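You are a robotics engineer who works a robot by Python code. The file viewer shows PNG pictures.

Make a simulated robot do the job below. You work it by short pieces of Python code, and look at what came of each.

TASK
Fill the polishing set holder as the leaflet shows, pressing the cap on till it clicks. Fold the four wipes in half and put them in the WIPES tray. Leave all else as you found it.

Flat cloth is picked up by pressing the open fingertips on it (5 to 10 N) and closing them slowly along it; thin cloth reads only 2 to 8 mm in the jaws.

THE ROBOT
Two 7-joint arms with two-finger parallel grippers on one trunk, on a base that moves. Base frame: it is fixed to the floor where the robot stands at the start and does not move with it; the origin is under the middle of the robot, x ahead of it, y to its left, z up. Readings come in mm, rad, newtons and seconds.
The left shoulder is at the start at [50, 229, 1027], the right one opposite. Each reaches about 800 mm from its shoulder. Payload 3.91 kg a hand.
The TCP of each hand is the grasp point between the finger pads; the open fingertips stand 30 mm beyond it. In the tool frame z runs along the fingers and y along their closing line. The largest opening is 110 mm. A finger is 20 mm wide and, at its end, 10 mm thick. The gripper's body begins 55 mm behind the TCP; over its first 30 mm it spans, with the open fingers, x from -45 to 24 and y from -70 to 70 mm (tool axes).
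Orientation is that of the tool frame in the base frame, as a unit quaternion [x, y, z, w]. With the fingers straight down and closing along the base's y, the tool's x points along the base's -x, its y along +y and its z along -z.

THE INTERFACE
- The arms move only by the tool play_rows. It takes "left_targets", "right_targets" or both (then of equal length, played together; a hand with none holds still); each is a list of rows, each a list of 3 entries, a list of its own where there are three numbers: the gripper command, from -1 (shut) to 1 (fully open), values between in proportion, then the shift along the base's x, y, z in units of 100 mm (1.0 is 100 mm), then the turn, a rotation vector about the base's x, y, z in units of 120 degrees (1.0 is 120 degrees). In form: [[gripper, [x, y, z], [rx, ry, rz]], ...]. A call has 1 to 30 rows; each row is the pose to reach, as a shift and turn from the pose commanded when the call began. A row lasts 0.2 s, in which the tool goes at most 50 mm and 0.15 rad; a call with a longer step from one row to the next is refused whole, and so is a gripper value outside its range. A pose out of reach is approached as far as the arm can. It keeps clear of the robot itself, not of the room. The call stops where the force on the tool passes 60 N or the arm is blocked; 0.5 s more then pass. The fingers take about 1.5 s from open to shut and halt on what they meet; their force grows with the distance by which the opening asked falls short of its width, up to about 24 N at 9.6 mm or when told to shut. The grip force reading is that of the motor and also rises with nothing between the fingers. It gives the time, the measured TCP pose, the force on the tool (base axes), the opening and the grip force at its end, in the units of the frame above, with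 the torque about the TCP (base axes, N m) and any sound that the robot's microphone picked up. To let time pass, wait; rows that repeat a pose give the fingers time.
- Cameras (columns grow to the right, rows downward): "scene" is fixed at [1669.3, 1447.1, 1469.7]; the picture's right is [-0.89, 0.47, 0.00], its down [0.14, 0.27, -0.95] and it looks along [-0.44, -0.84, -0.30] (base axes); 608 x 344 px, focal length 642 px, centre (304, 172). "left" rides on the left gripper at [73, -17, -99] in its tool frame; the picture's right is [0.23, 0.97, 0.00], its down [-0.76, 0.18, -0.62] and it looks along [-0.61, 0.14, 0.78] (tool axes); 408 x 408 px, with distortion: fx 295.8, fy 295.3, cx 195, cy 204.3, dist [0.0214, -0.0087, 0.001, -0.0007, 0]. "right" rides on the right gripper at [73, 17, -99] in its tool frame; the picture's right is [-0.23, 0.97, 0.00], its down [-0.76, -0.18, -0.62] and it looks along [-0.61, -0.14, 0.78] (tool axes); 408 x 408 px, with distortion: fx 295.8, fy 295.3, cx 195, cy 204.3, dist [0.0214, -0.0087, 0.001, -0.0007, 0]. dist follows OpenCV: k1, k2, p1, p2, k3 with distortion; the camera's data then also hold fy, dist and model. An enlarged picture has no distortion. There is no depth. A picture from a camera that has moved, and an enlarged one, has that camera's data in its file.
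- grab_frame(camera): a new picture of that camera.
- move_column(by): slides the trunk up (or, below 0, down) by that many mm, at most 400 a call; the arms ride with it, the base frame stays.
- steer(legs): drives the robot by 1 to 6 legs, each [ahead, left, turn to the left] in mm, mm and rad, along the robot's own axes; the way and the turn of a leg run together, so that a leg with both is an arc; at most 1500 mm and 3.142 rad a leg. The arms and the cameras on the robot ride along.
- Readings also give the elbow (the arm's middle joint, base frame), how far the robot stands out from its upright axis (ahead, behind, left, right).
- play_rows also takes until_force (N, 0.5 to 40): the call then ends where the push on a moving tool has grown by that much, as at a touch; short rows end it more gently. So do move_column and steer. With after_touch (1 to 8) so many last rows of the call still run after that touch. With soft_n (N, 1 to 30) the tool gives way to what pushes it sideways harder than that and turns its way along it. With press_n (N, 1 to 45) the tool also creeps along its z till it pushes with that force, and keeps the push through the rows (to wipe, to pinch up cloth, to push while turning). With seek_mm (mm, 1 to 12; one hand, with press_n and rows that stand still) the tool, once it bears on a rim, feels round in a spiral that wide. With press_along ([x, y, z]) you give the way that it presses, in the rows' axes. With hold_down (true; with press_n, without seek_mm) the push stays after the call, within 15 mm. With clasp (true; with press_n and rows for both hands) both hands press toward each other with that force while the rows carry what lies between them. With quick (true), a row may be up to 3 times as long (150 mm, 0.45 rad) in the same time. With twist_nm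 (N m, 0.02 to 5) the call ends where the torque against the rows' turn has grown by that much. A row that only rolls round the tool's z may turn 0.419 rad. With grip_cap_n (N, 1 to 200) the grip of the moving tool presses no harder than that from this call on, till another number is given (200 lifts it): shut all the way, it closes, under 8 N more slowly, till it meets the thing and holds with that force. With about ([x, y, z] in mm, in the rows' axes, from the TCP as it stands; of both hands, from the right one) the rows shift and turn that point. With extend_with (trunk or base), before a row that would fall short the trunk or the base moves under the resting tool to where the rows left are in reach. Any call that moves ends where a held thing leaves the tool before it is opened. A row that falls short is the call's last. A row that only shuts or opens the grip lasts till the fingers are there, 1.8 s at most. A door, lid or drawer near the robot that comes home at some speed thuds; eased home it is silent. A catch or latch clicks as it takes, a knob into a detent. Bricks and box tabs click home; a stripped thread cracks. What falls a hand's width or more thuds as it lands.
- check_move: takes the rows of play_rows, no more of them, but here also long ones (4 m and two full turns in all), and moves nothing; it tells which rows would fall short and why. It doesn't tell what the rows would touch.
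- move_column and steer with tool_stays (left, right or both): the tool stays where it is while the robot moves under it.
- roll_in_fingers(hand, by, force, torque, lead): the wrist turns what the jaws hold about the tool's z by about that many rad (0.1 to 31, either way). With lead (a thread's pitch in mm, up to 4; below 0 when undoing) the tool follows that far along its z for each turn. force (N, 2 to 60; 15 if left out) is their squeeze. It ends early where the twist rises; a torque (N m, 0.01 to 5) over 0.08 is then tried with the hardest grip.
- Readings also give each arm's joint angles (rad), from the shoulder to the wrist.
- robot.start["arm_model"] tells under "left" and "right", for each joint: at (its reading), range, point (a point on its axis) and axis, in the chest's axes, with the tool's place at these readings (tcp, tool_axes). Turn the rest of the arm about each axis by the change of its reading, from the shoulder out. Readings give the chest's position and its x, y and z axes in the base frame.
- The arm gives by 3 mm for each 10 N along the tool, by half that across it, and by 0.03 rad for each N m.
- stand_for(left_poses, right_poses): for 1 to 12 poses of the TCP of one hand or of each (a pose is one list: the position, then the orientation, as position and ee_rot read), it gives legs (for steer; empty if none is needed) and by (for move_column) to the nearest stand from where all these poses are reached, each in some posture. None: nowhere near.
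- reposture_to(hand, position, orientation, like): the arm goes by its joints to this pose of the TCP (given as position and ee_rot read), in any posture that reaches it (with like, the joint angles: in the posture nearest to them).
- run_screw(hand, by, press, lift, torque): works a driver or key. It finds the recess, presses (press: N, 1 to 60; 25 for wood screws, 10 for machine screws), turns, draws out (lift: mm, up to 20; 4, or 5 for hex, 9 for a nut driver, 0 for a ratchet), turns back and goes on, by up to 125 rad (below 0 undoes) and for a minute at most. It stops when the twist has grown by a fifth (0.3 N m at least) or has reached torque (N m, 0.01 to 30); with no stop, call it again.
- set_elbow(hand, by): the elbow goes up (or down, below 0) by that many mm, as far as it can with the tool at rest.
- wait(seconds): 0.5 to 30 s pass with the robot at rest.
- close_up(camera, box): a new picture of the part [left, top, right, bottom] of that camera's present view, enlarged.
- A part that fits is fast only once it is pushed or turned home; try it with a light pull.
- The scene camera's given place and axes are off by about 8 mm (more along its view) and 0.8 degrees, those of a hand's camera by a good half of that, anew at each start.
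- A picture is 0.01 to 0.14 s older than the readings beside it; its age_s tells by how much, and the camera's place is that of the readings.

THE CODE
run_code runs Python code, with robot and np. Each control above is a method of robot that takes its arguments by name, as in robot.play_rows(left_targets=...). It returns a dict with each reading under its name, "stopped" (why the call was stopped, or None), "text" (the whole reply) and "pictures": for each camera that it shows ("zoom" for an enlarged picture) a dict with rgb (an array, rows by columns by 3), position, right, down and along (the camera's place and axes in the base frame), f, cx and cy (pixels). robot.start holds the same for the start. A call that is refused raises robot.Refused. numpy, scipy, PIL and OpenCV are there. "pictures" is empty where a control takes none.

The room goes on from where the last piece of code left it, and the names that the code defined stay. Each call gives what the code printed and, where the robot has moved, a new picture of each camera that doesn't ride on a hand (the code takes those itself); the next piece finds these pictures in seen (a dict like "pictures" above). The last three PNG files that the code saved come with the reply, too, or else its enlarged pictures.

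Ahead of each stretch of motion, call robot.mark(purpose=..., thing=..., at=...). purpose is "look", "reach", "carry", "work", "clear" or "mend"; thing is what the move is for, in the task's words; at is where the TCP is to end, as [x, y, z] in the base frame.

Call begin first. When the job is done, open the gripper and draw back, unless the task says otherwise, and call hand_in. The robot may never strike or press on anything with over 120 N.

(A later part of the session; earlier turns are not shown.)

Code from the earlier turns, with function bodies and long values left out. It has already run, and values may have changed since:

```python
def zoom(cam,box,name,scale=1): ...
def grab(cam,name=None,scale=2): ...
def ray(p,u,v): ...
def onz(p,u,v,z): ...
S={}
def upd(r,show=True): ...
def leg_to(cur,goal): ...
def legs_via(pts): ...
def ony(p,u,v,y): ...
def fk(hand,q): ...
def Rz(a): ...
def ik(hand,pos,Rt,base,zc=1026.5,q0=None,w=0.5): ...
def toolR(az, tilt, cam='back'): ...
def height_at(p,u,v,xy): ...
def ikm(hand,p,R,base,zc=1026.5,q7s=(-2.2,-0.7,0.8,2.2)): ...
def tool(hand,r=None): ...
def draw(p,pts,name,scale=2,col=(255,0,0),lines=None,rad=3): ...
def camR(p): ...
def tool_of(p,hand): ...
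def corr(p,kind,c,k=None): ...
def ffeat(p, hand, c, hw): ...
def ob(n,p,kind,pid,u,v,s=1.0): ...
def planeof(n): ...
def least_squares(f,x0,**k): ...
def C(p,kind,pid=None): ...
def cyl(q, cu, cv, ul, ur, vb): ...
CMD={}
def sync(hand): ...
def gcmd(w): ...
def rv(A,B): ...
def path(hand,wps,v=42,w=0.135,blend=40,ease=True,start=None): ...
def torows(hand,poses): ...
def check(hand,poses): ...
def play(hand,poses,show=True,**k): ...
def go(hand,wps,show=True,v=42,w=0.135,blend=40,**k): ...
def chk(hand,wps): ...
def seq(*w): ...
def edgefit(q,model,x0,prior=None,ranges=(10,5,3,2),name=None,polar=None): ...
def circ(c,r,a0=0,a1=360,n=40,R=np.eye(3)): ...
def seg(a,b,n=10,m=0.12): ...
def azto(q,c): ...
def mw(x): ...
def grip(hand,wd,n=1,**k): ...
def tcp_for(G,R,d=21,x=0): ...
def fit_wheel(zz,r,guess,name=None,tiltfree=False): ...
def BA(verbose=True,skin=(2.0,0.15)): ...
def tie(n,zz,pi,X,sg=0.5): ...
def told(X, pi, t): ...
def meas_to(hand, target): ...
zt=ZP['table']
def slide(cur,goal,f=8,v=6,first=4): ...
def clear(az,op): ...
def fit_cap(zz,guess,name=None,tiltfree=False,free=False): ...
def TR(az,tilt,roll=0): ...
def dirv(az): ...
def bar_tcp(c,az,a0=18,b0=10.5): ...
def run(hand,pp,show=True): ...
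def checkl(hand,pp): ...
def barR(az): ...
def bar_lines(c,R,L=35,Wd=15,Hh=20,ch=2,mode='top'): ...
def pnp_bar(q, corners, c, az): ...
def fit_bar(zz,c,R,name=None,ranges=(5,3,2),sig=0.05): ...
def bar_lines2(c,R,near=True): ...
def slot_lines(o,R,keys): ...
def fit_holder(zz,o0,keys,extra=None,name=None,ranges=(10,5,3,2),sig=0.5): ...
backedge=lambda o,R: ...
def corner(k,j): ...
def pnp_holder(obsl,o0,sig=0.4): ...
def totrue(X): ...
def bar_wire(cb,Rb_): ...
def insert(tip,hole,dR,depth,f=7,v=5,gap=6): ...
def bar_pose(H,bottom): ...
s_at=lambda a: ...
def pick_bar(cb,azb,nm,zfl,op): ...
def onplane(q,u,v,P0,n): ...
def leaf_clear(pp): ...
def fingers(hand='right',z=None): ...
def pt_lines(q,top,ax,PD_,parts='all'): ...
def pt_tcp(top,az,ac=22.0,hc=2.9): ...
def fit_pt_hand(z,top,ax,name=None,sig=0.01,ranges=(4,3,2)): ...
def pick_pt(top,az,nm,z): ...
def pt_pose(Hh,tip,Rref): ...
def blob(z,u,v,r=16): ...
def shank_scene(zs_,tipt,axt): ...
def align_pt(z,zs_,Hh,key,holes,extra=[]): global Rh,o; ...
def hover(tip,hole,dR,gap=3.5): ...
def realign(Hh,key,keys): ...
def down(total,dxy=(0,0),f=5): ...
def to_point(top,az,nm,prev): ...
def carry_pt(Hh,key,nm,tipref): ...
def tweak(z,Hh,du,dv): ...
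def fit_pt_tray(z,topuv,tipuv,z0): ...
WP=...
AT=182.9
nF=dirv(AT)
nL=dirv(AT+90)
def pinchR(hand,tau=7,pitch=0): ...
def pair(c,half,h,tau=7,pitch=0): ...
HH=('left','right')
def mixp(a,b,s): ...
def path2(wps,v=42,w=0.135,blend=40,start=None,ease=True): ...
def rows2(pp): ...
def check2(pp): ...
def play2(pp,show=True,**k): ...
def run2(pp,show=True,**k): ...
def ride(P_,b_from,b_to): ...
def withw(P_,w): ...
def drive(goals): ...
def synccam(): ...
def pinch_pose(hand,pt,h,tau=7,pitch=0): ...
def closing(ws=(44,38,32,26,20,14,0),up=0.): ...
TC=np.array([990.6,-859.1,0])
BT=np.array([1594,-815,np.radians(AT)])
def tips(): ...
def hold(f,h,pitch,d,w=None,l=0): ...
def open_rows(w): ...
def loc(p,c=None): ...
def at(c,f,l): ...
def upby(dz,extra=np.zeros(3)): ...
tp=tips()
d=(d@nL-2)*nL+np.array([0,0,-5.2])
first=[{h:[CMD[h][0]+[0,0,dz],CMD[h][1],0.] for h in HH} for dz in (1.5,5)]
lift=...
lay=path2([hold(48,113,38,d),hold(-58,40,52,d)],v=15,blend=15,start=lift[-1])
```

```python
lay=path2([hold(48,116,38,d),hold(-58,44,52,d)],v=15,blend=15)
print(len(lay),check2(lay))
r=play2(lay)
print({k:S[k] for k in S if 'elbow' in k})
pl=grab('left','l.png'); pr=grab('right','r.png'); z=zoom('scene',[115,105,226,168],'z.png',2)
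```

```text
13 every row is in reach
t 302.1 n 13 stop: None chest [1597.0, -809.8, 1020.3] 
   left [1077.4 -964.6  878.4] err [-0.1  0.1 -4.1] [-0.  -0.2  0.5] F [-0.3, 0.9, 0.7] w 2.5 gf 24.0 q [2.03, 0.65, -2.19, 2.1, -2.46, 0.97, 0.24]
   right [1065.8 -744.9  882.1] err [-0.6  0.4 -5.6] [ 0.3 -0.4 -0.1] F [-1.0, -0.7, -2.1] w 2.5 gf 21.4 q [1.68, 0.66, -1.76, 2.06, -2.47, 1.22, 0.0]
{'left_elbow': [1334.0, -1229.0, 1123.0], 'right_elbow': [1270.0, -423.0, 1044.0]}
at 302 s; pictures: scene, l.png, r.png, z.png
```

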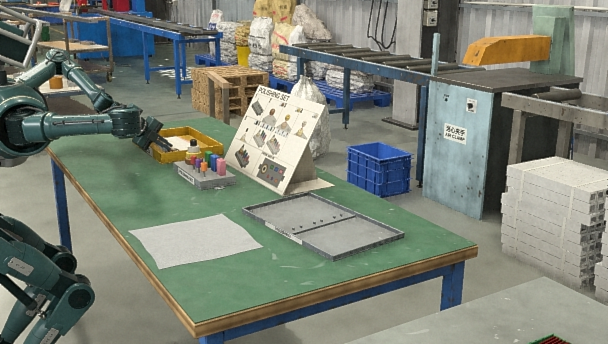

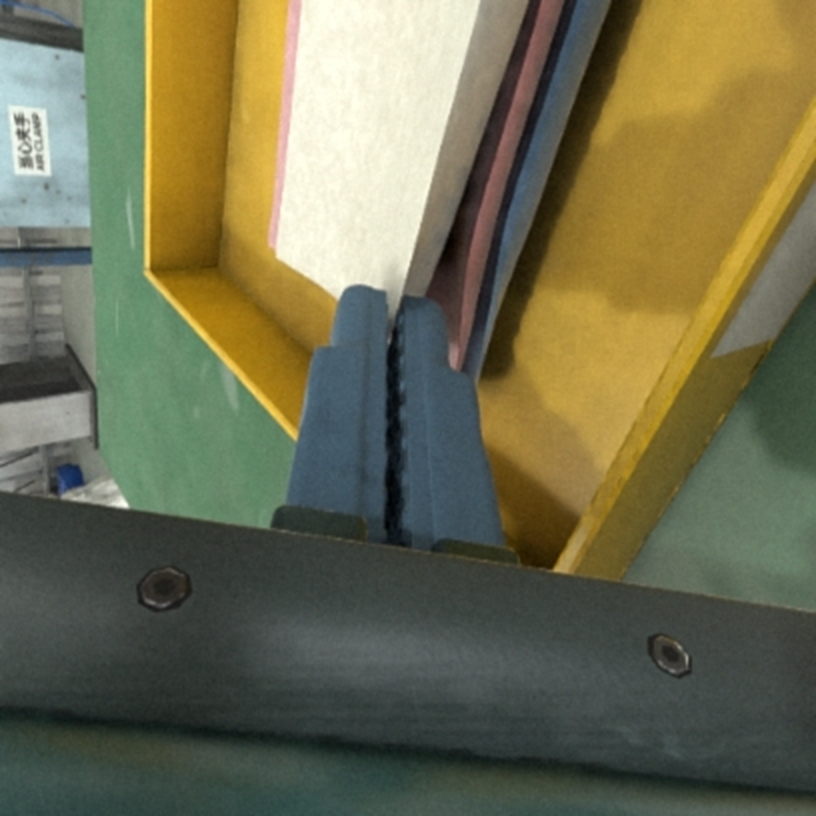

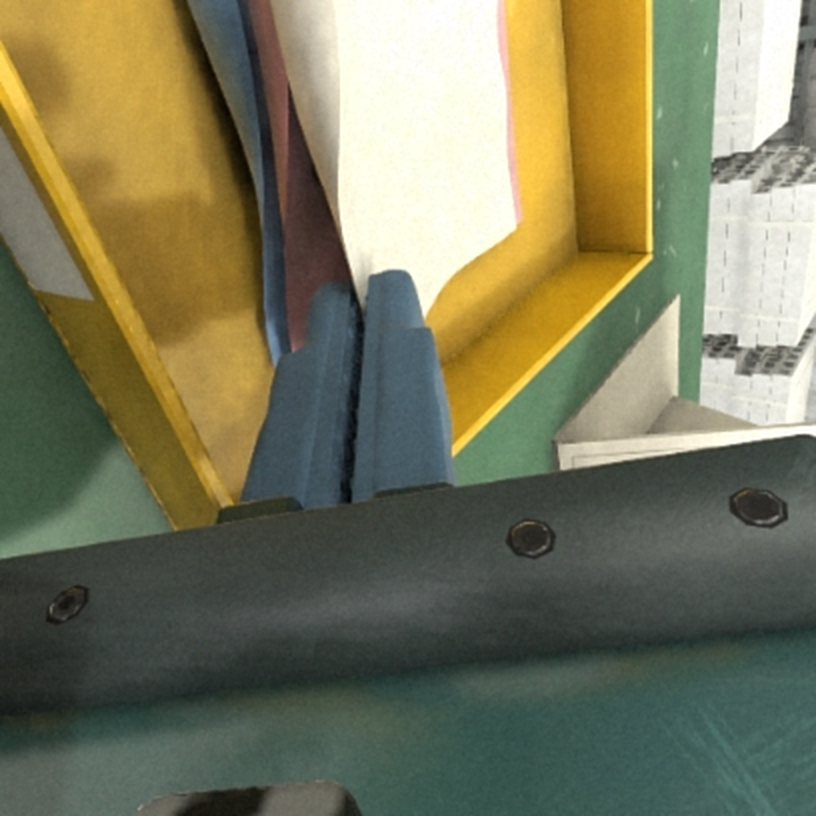

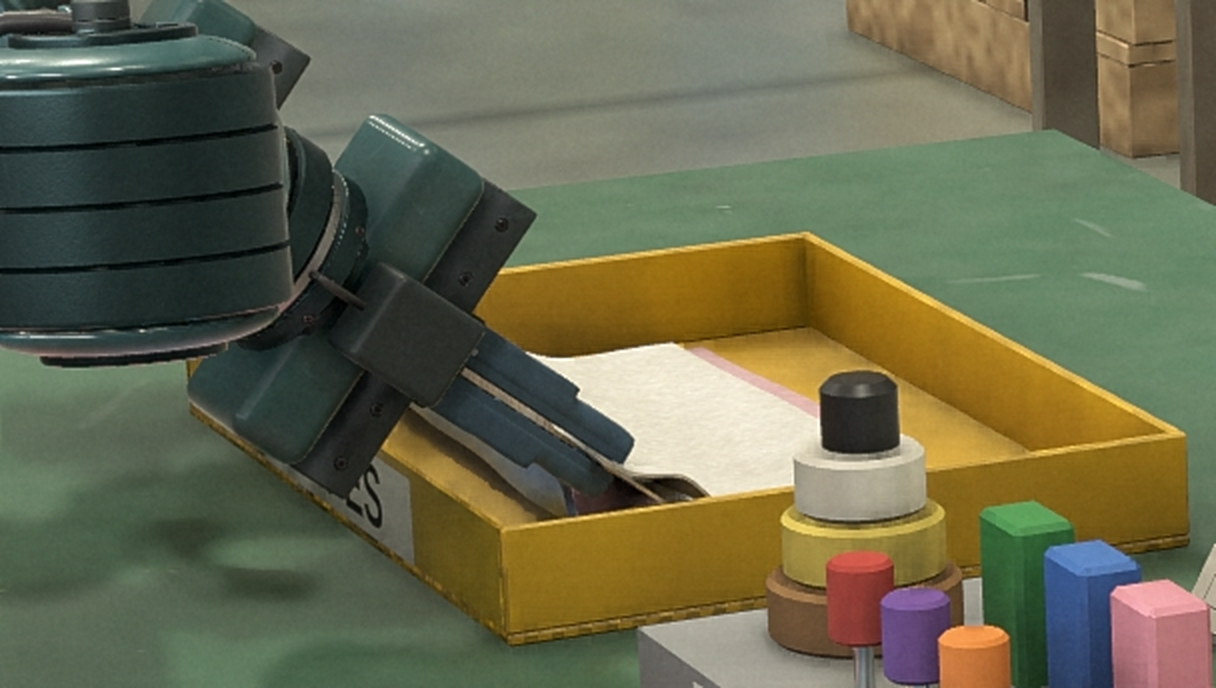

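```python
cG=np.mean(WP['grey'],0)
BG=np.r_[(cG-345*nF+165*nL)[:2],np.radians(AT)]; print(cG,BG)
b0=np.array(S['robot x, y, heading']); BGh=BG.copy(); BGh[2]=b0[2]+(BG[2]-b0[2]+np.pi)%(2*np.pi)-np.pi
HG=withw(pair(cG,108,105),50)
Hhere=ride(HG,BGh,b0); print({h:Hhere[h][0] for h in HH})
out=path2([hold(-84,64,52,d,17),hold(-125,112,38,d,30),Hhere],v=26,blend=30)
print(len(out),check2(out))
for q in out: print(loc(0.5*sum(q[h][0]+30*q[h][1][:,2] for h in HH)),round(q['left'][2]),(q['right'][0]+30*q['right'][1][:,2]).round())
```

```text
[1212.9    1.   824.9] [1565.8 -146.3    3.2]
{'left': array([1247.2, -776.8,  958.7]), 'right': array([1235.3, -553.8,  958.7])}
13 every row is in reach
[-69.1  -0.   51.4] 7 [1054. -750.  878.]
[-87.9  -0.   68.4] 17 [1073. -749.  895.]
[-104.6   -0.    87.1] 24 [1090. -748.  914.]
[-122.9   -5.1  103.7] 29 [1108. -742.  930.]
[-141.5  -22.5  109.4] 32 [1125. -723.  936.]
[-157.2  -43.7  108.4] 35 [1140. -701.  934.]
[-173.   -65.   107.4] 37 [1155. -679.  933.]
[-188.9  -86.2  106.6] 40 [1169. -656.  932.]
[-204.9 -107.5  105.9] 42 [1184. -634.  931.]
[-220.8 -128.8  105.4] 44 [1199. -612.  930.]
[-236.9 -150.   105.1] 47 [1214. -590.  929.]
[-252.9 -171.3  105. ] 49 [1229. -567.  929.]
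[-260.1 -180.9  105. ] 50 [1235. -557.  929.]
at 302 s; pictures: scene
```

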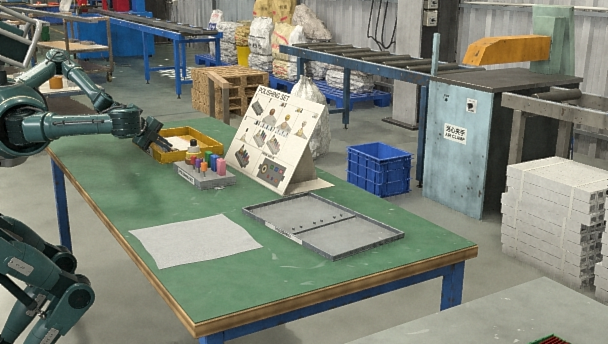

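```python
robot.mark(purpose='clear',thing='white wipe',at=[float(x) for x in Hhere['right'][0]])
r=play2(open_rows(16),show=False)
out=path2([hold(-84,64,52,d,17),hold(-125,112,38,d,30),Hhere],v=26,blend=30)
r=play2(out)
z=zoom('scene',[135,122,205,162],'z.png',2)
```

```text
t 305.7 n 13 stop: None chest [1597.1, -809.7, 1020.7] 
   left [1247.7 -777.   954.7] err [ 0.5 -0.2 -4. ] [-0.4 -0.1  0.4] F [-0.2, 0.0, 0.1] w 48.5 gf 0.0 q [2.16, 0.18, -1.78, 1.79, -1.0, 1.27, -0.07]
   right [1235.1 -553.5  953.8] err [-0.2  0.3 -4.9] [-0.1 -0.3  0.4] F [0.0, -0.8, -0.6] w 50.0 gf 0.1 q [1.91, 1.25, -1.51, 2.13, -1.19, 1.73, -0.64]
at 306 s; pictures: scene, z.png
```

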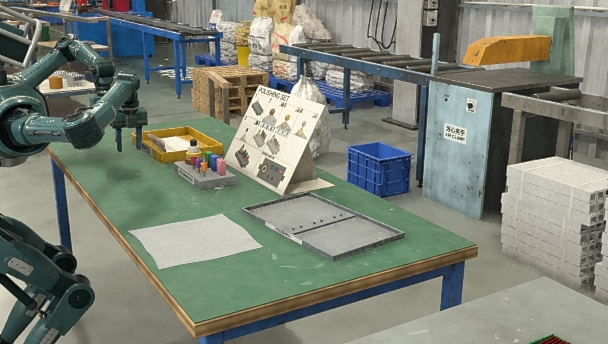

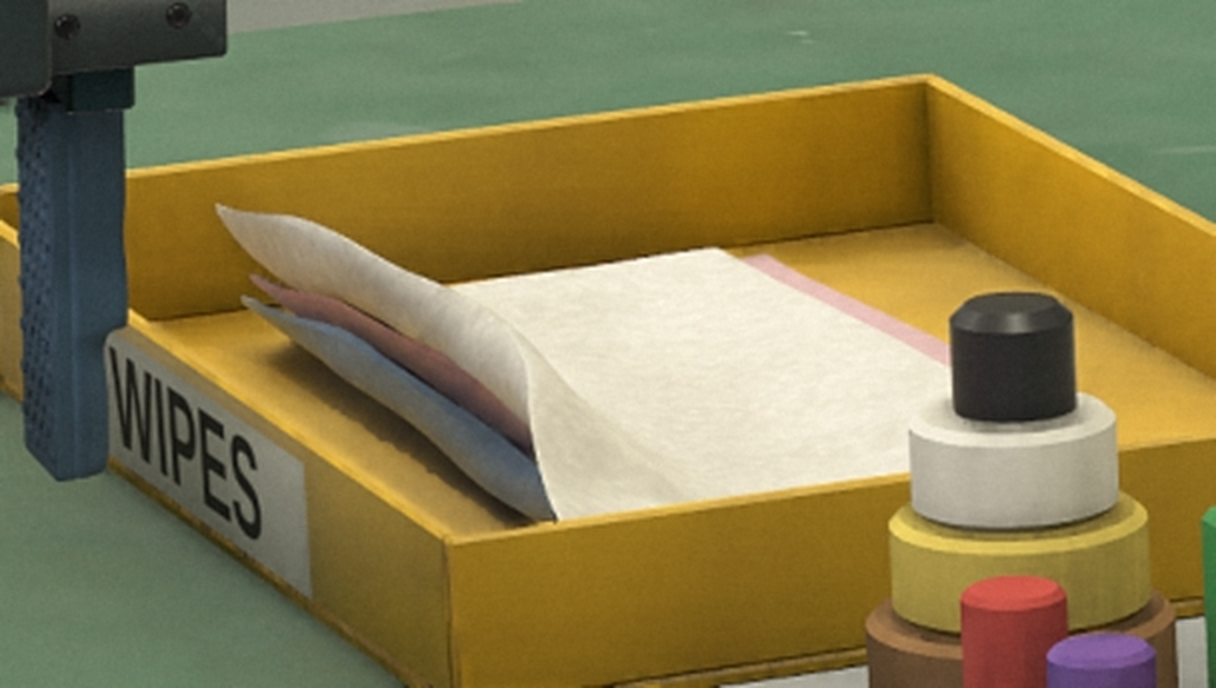

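```python
pl=grab('left','l.png'); pr=grab('right','r.png'); z2=zoom('scene',[143,128,183,158],'z2.png',2)
cz=C(z,'scene')
for nm,(u,v),l in (('white left corner',(218,205),127),('pink left corner',(250,277),127),('blue left corner',(243,297),126),('white far left',(717,248),130),('pink far left',(765,255),130)):
    o,dd=ray(cz,u/2,v/2); s=(l-(o-TC)@nL)/(dd@nL); print(nm,loc(o+s*dd))
```

```text
white left corner [-70.4 127.   38.9]
pink left corner [-64.1 127.   21.3]
blue left corner [-66.4 126.   17.1]
white far left [ 47.7 130.   13.6]
pink far left [ 59.3 130.   10.5]
at 306 s; pictures: l.png, r.png, z2.png
```

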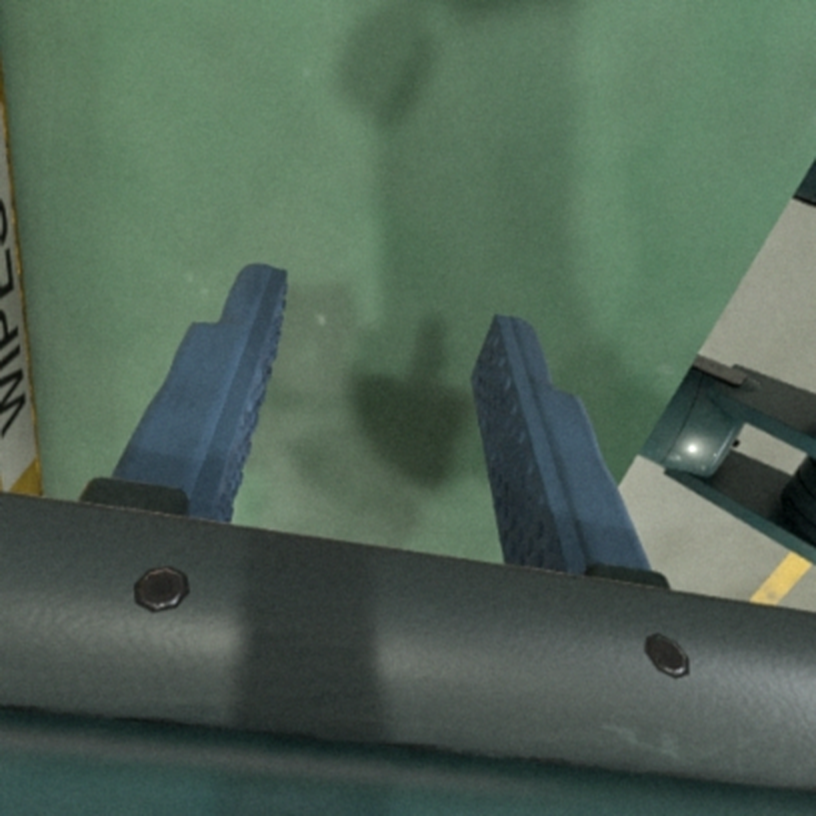

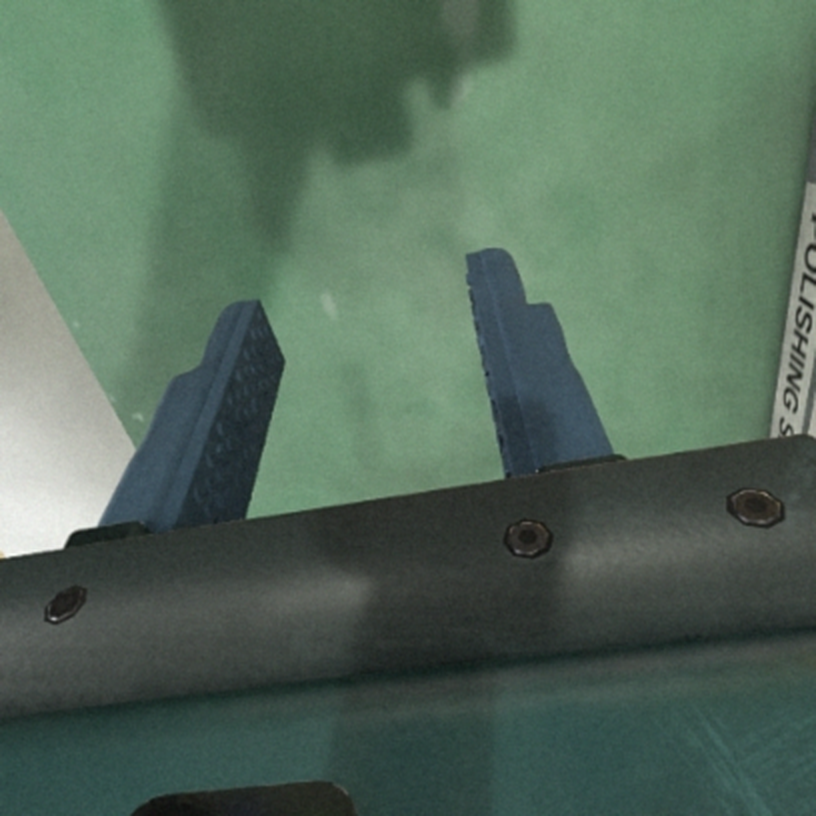

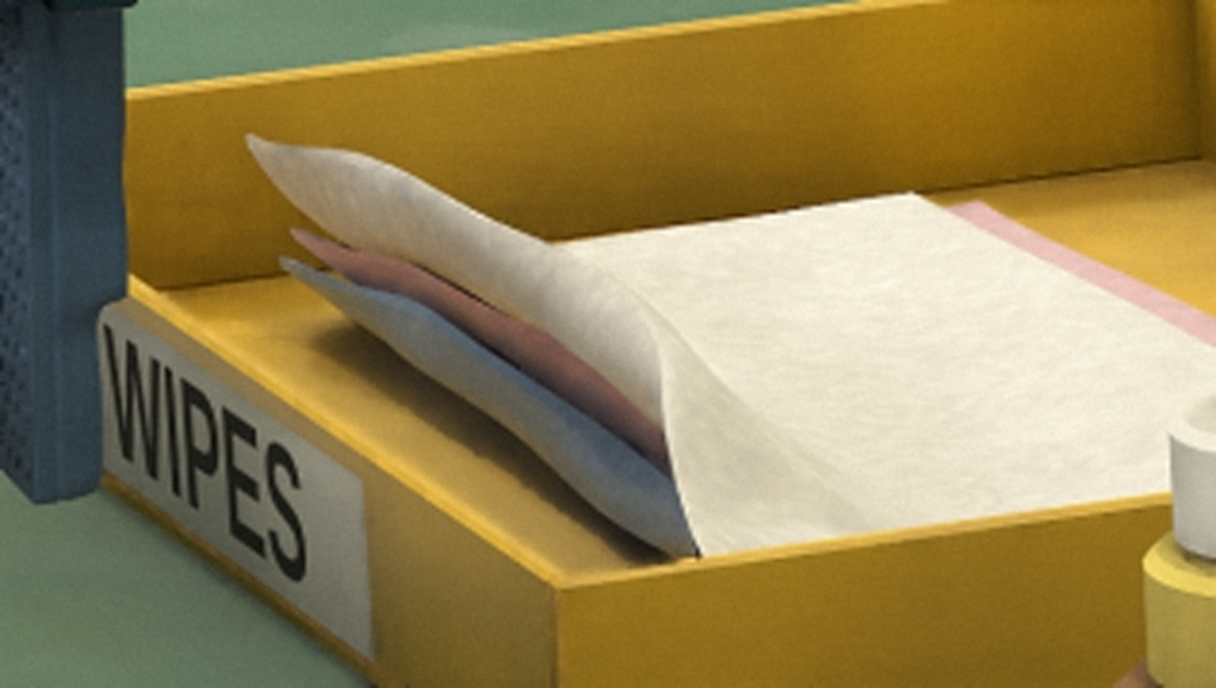

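```python
robot.mark(purpose='reach',thing='grey wipe',at=[float(x) for x in pair(cG,108,0)['right'][0]])
r=drive([BG]); synccam()
pl=grab('left','l.png'); pr=grab('right','r.png')
```

```text
t 311.9 stop None base [1564.8 -147.7] 183.52899909970645 chest [1563.9, -144.6, 1020.8] 
   left [1213.8 -115.5  954.8] vs ridden [-3.4  0.2 -3.9] [-0.4 -0.   0.6] w 48.5 F [0.0, 0.2, 0.0]
   right [1199.1  107.8  953.5] vs ridden [-4.3  0.6 -5.2] [-0.1 -0.3  0.6] w 50.0 F [0.0, -0.3, -0.6]
at 312 s; pictures: scene, l.png, r.png
```

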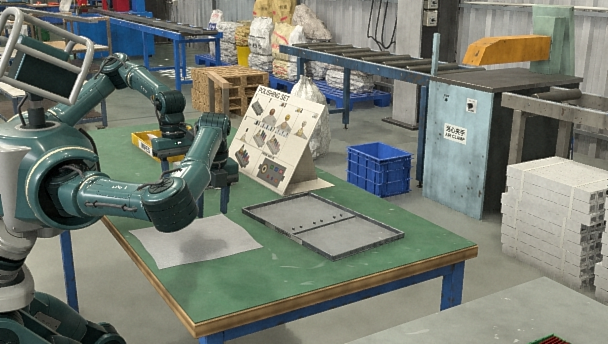

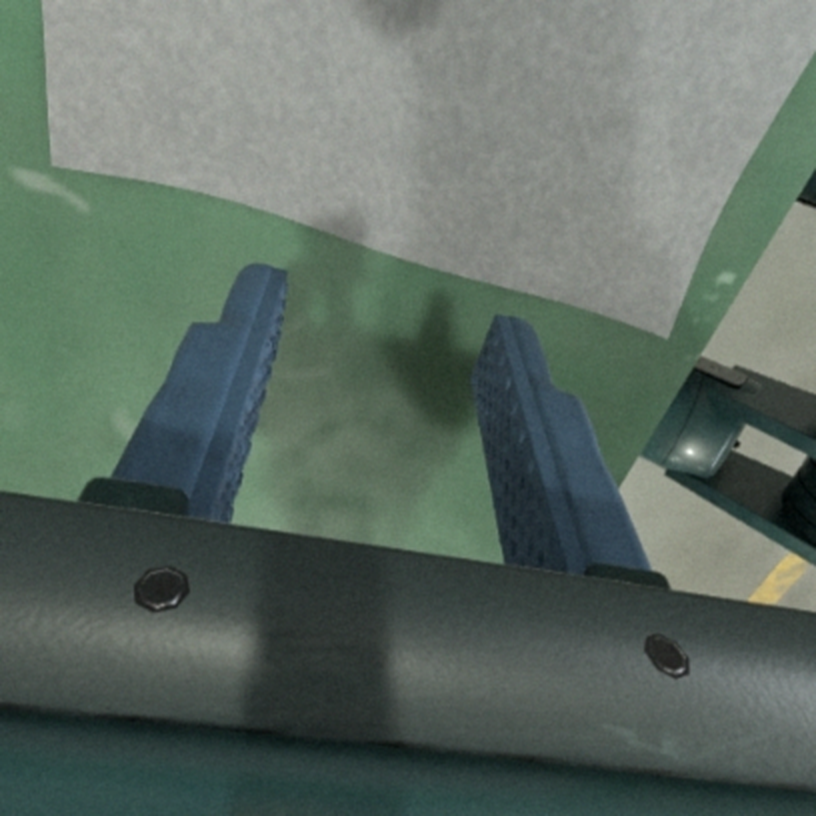

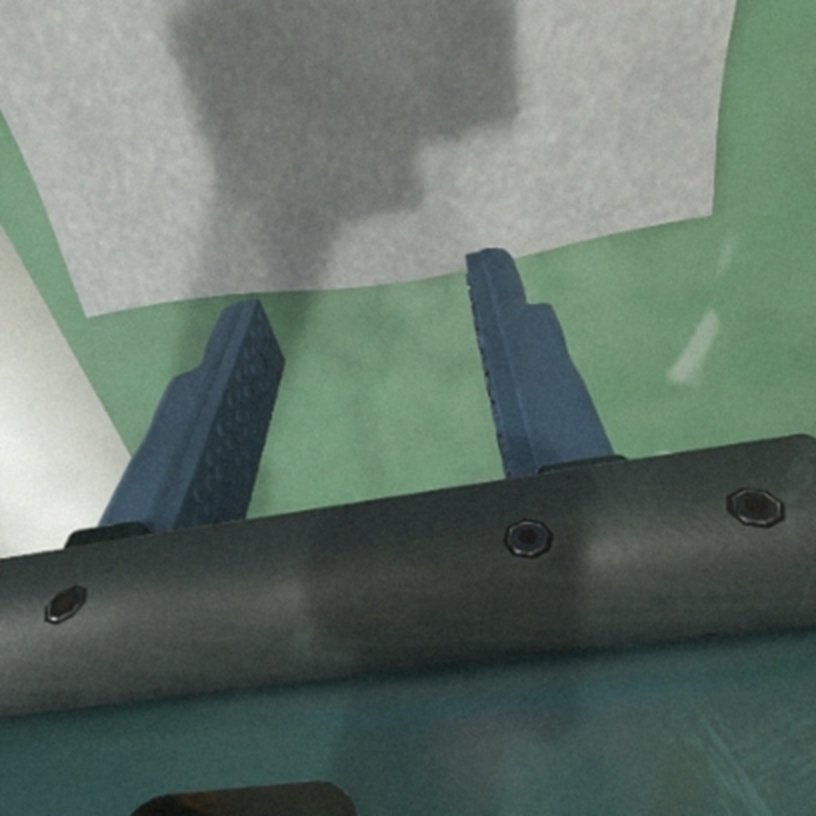

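```python
cl=C(pl,'left'); cr=C(pr,'right')
Lp={'far':(51,166),'near':(670,339),'e1':(200,193),'e2':(300,222),'e3':(360,244),'e4':(450,272),'farE':(42,5),'nearE':(812,55)}
Rp={'near':(87,318),'far':(712,214),'e1':(250,293),'e2':(380,285),'e3':(440,277),'e4':(560,249),'nearE':(3,115),'farE':(736,5)}
print(' L',{k:loc(onz(cl,u/2,v/2,zt-3.5),cG)[:2].tolist() for k,(u,v) in Lp.items()})
print(' R',{k:loc(onz(cr,u/2,v/2,zt+0.5),cG)[:2].tolist() for k,(u,v) in Rp.items()})
print([loc(q,cG)[:2].tolist() for q in WP['grey']])
```

```text
L {'far': [128.0, 124.4], 'near': [-132.3, 133.4], 'e1': [74.6, 120.7], 'e2': [36.0, 122.2], 'e3': [11.2, 125.0], 'e4': [-27.6, 127.4], 'farE': [128.4, 73.8], 'nearE': [-126.4, 23.1]}
 R {'near': [-131.2, -122.2], 'far': [129.4, -128.3], 'e1': [-56.7, -124.6], 'e2': [-1.6, -131.6], 'e3': [23.5, -133.0], 'e4': [72.3, -130.7], 'nearE': [-123.4, -42.1], 'farE': [131.7, -61.3]}
[[-129.0, 132.6], [133.2, 123.7], [128.7, -131.0], [-132.9, -125.3]]
at 312 s; pictures: none, as the robot has not moved
```

```python
pL=at(cG,-2.0,104.5); pR=at(cG,-1.0,-110.5)
G={'left':pinch_pose('left',pL,-1.5),'right':pinch_pose('right',pR,3.8)}
pp=path2([G],v=26)
print(check2(pp))
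r=play2(pp)
if not r['stopped']:
    robot.mark(purpose='work',thing='grey wipe',at=[float(x) for x in pinch_pose('right',pR,0)[0]])
    r=play2(open_rows(50)*2,press_n=7.5,press_along=[0,0,-1])
    print({h:tips()[h] for h in HH})
```

```text
every row is in reach
t 313.3 n 5 stop: None chest [1564.0, -145.2, 1021.7] 
   left [1220.8 -107.7  851.6] err [ 0.4 -0.8 -0.6] [-0.1  0.1 -0.3] F [-0.2, -0.2, 0.4] w 48.5 gf 0.1 q [2.02, 0.11, -1.93, 1.87, -1.21, 1.05, 0.02]
   right [1208.7  114.4  858.2] err [ 0.6 -0.6  0.7] [0.3 0.  0.1] F [-0.3, -0.1, -0.7] w 50.0 gf 0.0 q [1.7, 1.35, -1.61, 2.25, -1.43, 1.52, -0.65]
t 314.1 n 2 stop: None chest [1564.8, -145.3, 1021.9] 
   left [1221.1 -107.4  849.9] err [ 0.7 -0.5 -2.3] [ 0.   0.1 -0.3] F [-0.7, -0.6, 7.4] w 48.5 gf 0.0 q [2.02, 0.1, -1.93, 1.87, -1.21, 1.04, 0.02]
   right [1208.8  114.3  855.1] err [ 0.7 -0.7 -2.4] [0.4 0.3 0.1] F [0.8, -0.6, 6.5] w 50.0 gf 0.0 q [1.69, 1.35, -1.62, 2.26, -1.44, 1.51, -0.65]
{'left': array([1220.9, -103.7,  820.1]), 'right': array([1208.8,  110.9,  825.3])}
at 314 s; pictures: scene
```

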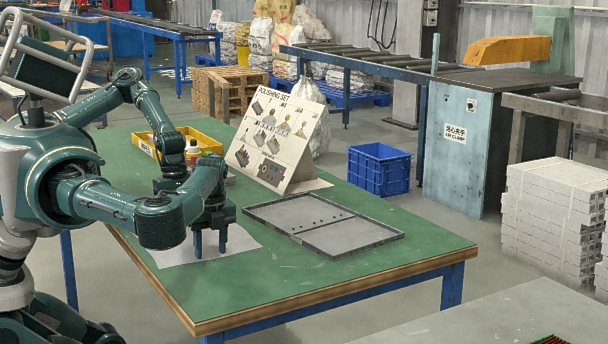

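```python
r=play2(closing((43,36,29,22,14,0),up=0.0))
pl=grab('left','l.png'); pr=grab('right','r.png'); z=zoom('scene',[120,200,270,285],'z.png',2)
```

```text
t 321.9 n 6 stop: None chest [1564.7, -145.2, 1021.7] 
   left [1220.9 -107.   849.7] err [-0.2  0.4 -0.2] [-0.2 -0.2  0.4] F [1.4, 0.0, 6.5] w 5.0 gf 3.2 q [2.02, 0.1, -1.93, 1.87, -1.21, 1.05, 0.03]
   right [1208.3  113.9  855.1] err [-0.5 -0.4  0. ] [-0.3  0.3 -0.3] F [-0.9, 0.1, 5.5] w 2.5 gf 23.8 q [1.68, 1.35, -1.61, 2.26, -1.44, 1.51, -0.65]
at 322 s; pictures: scene, l.png, r.png, z.png
```

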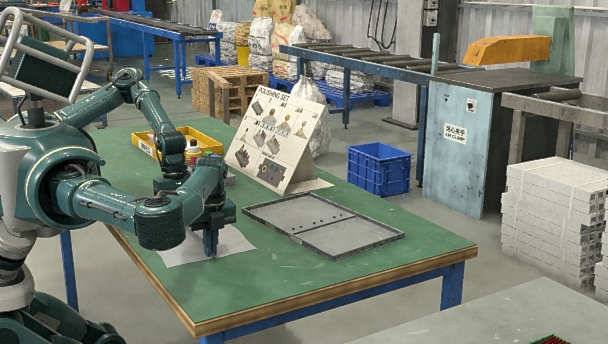

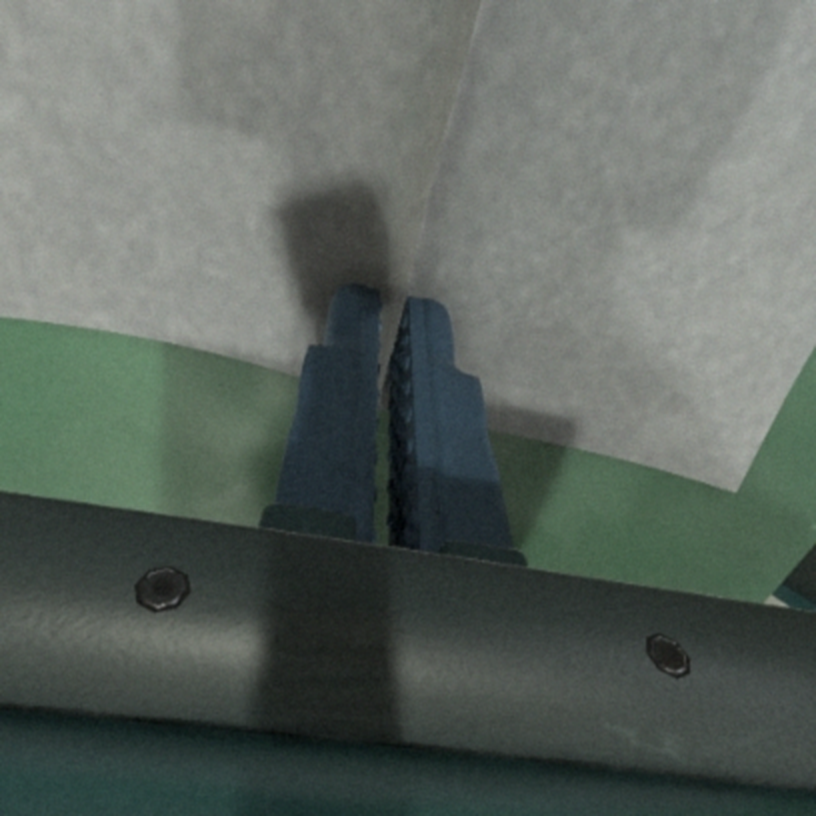

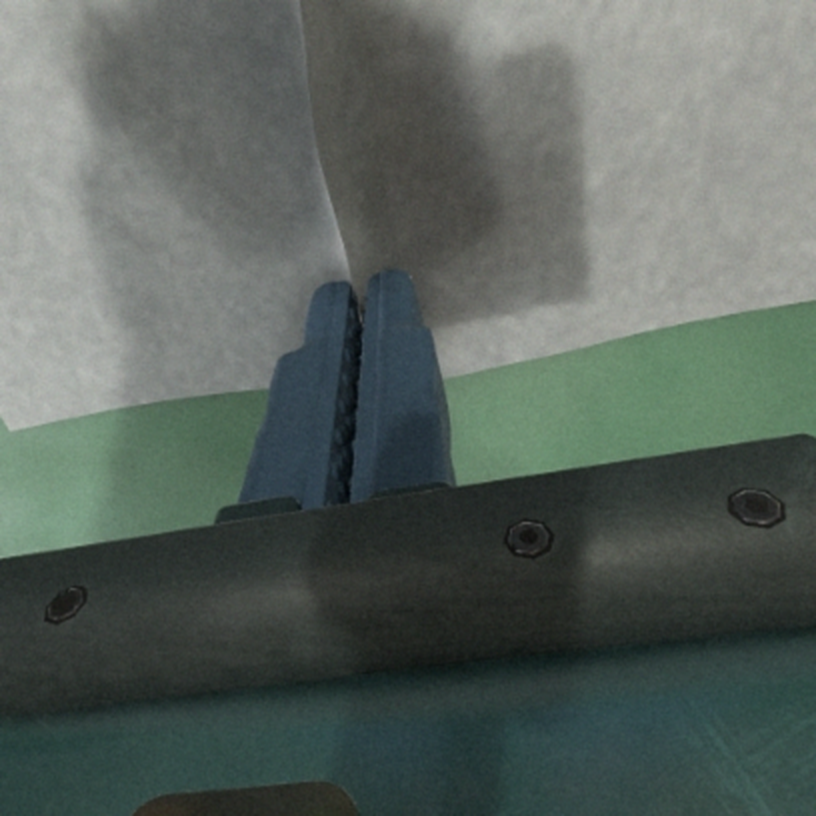

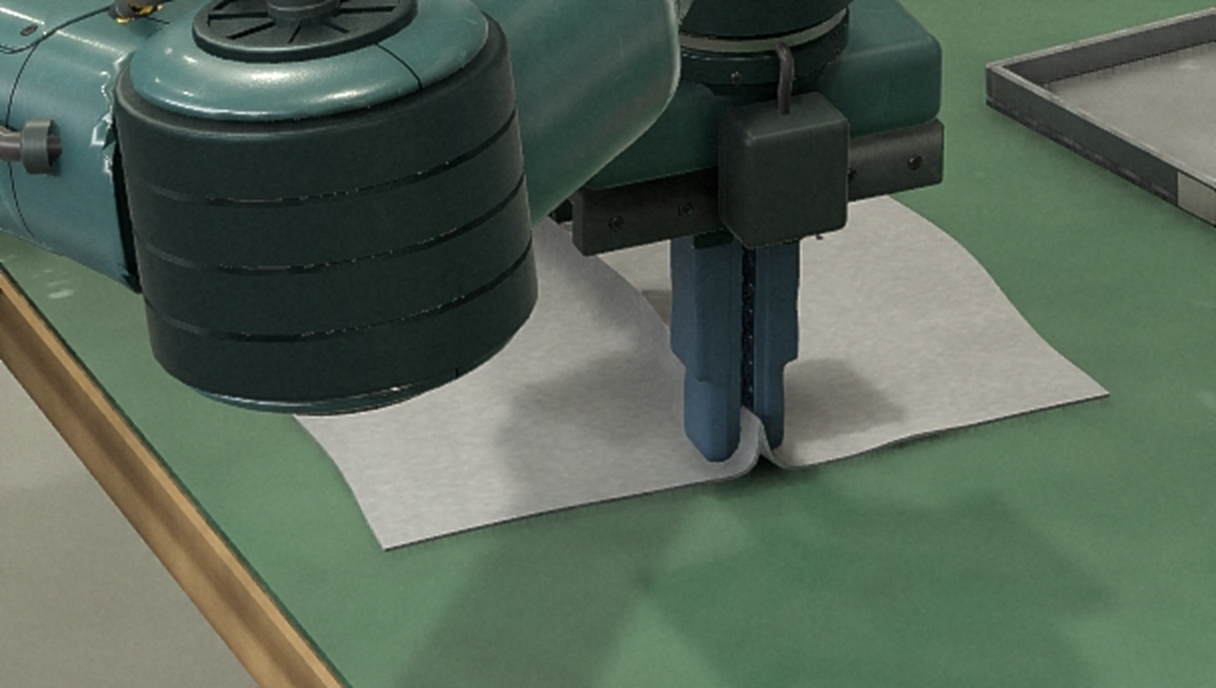

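```python
tp=tips(); d=tp['left']-tp['right']; print(d, d@nL, d@nF); d=(d@nL-2)*nL+np.array([0,0,-5.2])
robot.mark(purpose='carry',thing='grey wipe',at=[float(x) for x in hold(-52,30,48,d)['right'][0]])
first=[{h:[CMD[h][0]+[0,0,dz],CMD[h][1],0.] for h in HH} for dz in (1.5,5)]
top=upby(195); top['left']=(top['left'][0]-1*nL,top['left'][1]); top['right']=(top['right'][0]+1*nL,top['right'][1])
lift=first+path2([top],v=24,start=first[-1])
print(len(lift),check2(lift))
r=play2(lift)
z=zoom('scene',[120,140,290,270],'z.png',2)
```

```text
[  12.  -214.6   -5.2] 214.92449353653322 -1.169875588018806
11 every row is in reach
t 324.7 n 11 stop: None chest [1564.0, -145.4, 1021.5] 
   left [1221.3 -107.2 1042.4] err [ 0.3 -0.8 -2.5] [ 0.2 -0.2  0.5] F [-0.1, 0.1, -0.2] w 2.5 gf 24.2 q [2.26, 0.16, -1.65, 1.64, -0.87, 1.45, -0.13]
   right [1209.2  113.2 1047.7] err [ 0.3 -0.1 -2.4] [-0.6 -0.1 -0.2] F [0.0, -1.0, -0.7] w 2.5 gf 23.8 q [2.05, 1.17, -1.38, 1.99, -1.03, 1.95, -0.57]
at 325 s; pictures: scene, z.png
```

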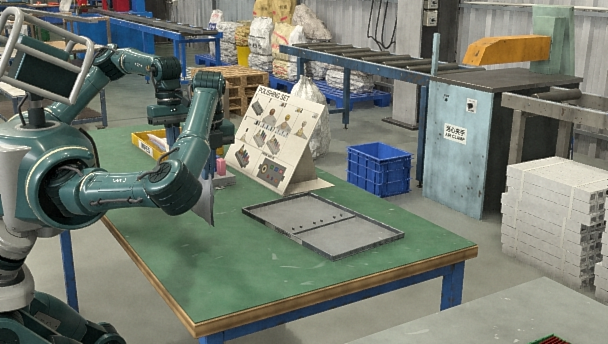

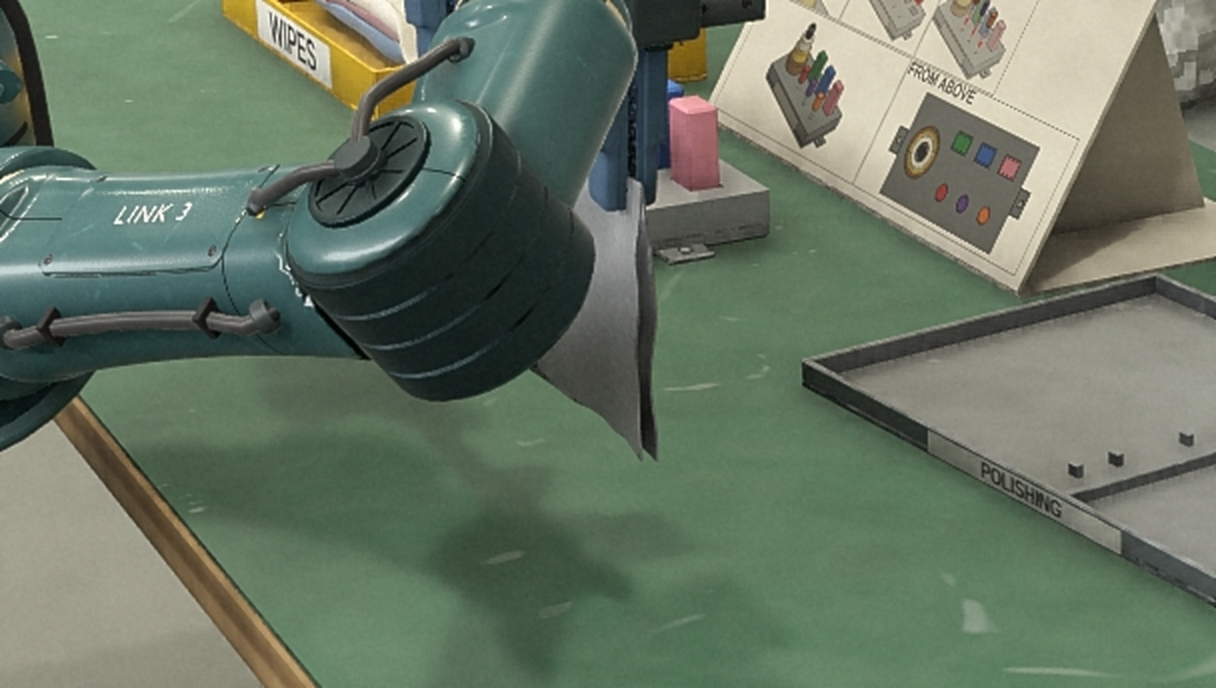

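```python
r=drive([BT]); synccam()
tp=tips(); print(loc(0.5*(tp['left']+tp['right'])), np.linalg.norm((tp['left']-tp['right'])[:2]), d)
carry=path2([hold(-150,192,8,d,l=-30),hold(-10,190,20,d),hold(80,174,35,d),hold(80,144,35,d)],v=26,blend=40)
print(len(carry),check2(carry))
```

```text
t 332.0 stop None base [1600.2 -820.3] 183.75818221775876 chest [1597.7, -815.4, 1021.3] 
   left [1254.7 -776.9 1041.7] vs ridden [-1.5  3.3 -3.2] [ 0.2 -0.2  0.2] w 2.5 F [0.0, 0.4, 0.0]
   right [1242.8 -556.9 1047. ] vs ridden [-0.3  3.6 -3.1] [-0.6 -0.1 -0.2] w 2.5 F [0.0, -0.9, -0.7]
[-267.5 -178.9  190.7] 212.8262451187675 [  10.8 -212.7   -5.2]
18 every row is in reach
at 332 s; pictures: scene
```

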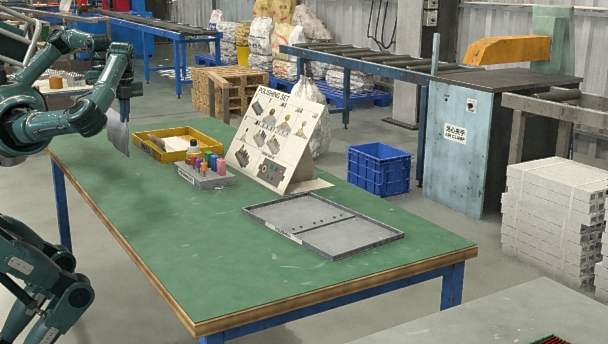

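```python
r=play2(carry)
pl=grab('left','l.png'); pr=grab('right','r.png'); z=zoom('scene',[110,85,260,170],'z.png',2)
```

```text
t 336.0 n 18 stop: None chest [1597.5, -815.6, 1022.1] 
   left [ 932.9 -972.3  988.2] err [-0.4 -0.  -0.4] [-0.1  0.1  0.2] F [-0.1, 0.6, 0.5] w 2.5 gf 24.3 q [1.96, 0.36, -1.86, 1.13, -1.51, 1.05, -0.82]
   right [ 921.5 -752.7  993.1] err [-0.7 -0.4 -0.7] [ 0.1 -0.  -0.1] F [-0.1, -0.3, -1.5] w 2.5 gf 23.6 q [1.82, 0.36, -1.59, 1.13, -1.74, 1.22, -0.78]
at 337 s; pictures: scene, l.png, r.png, z.png
```

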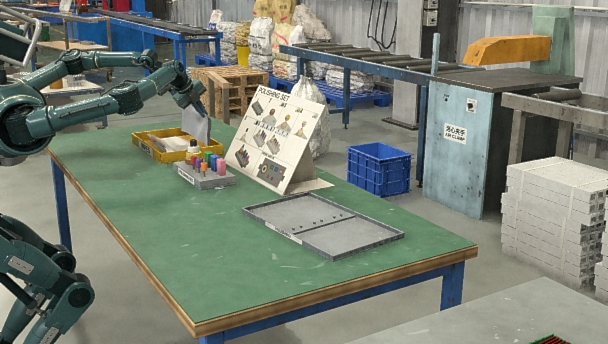

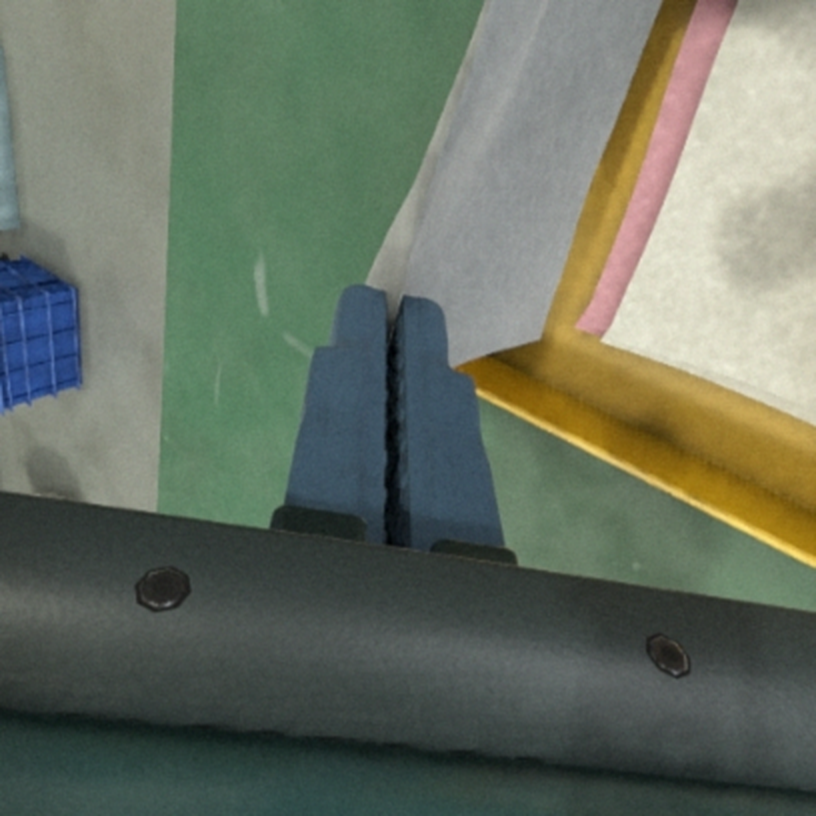

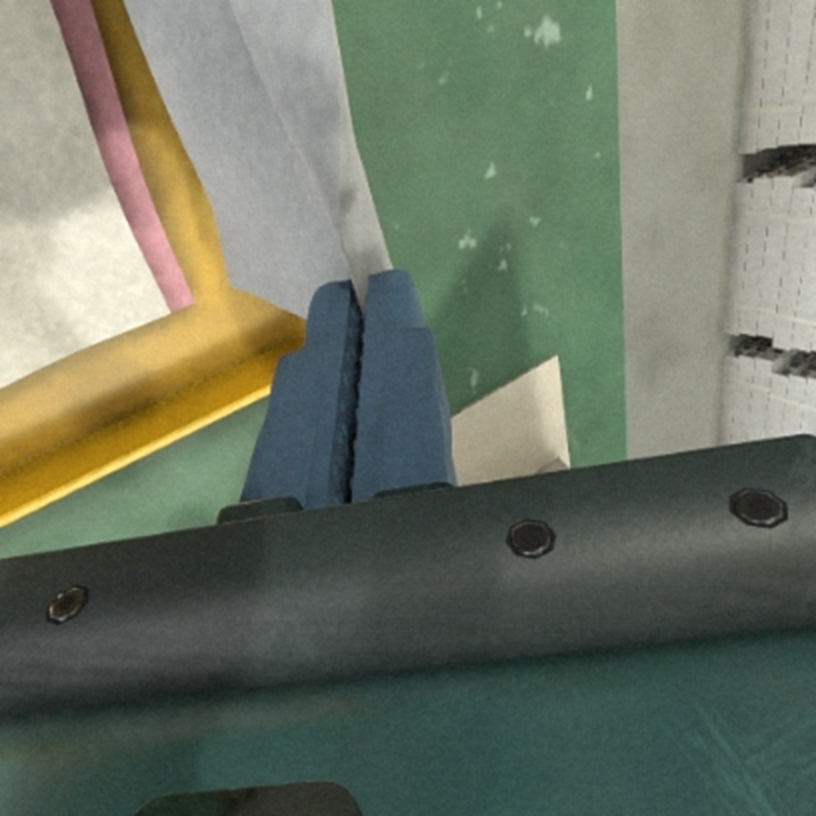

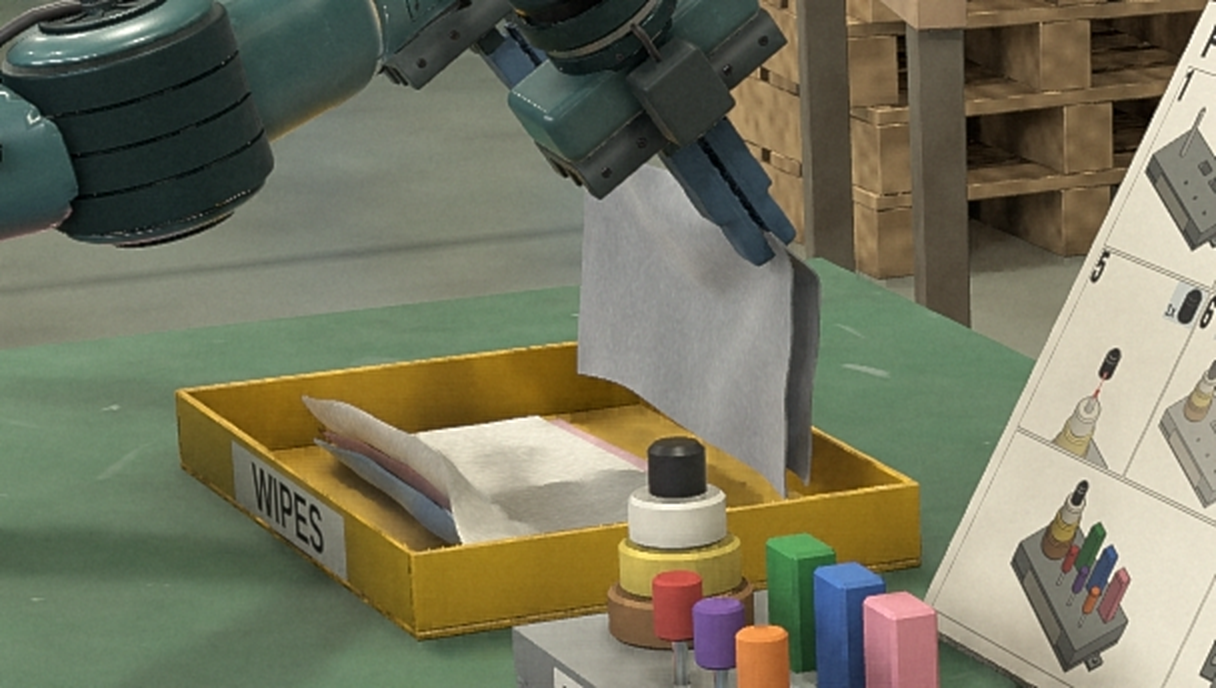

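```python
lay=path2([hold(54,116,38,d),hold(-36,58,47,d),hold(-54,26,48,d)],v=14,blend=15)
print(len(lay),check2(lay))
r=play2(lay)
pl=grab('left','l.png'); pr=grab('right','r.png'); z=zoom('scene',[115,105,226,168],'z.png',2)
```

```text
15 every row is in reach
t 340.8 n 15 stop: None chest [1597.5, -815.7, 1022.2] 
   left [1072.  -965.9  866.2] err [-0.2 -0.7  0.1] [-0.1 -0.1  0. ] F [-0.3, 0.8, 0.7] w 2.5 gf 23.6 q [1.92, 0.65, -2.08, 2.03, -2.37, 0.98, 0.1]
   right [1060.7 -746.2  871. ] err [-0.4 -0.9 -0.3] [ 0.2 -0.3 -0. ] F [-0.7, -0.6, -1.8] w 2.5 gf 24.0 q [1.67, 0.68, -1.77, 2.02, -2.4, 1.18, -0.04]
at 341 s; pictures: scene, l.png, r.png, z.png
```

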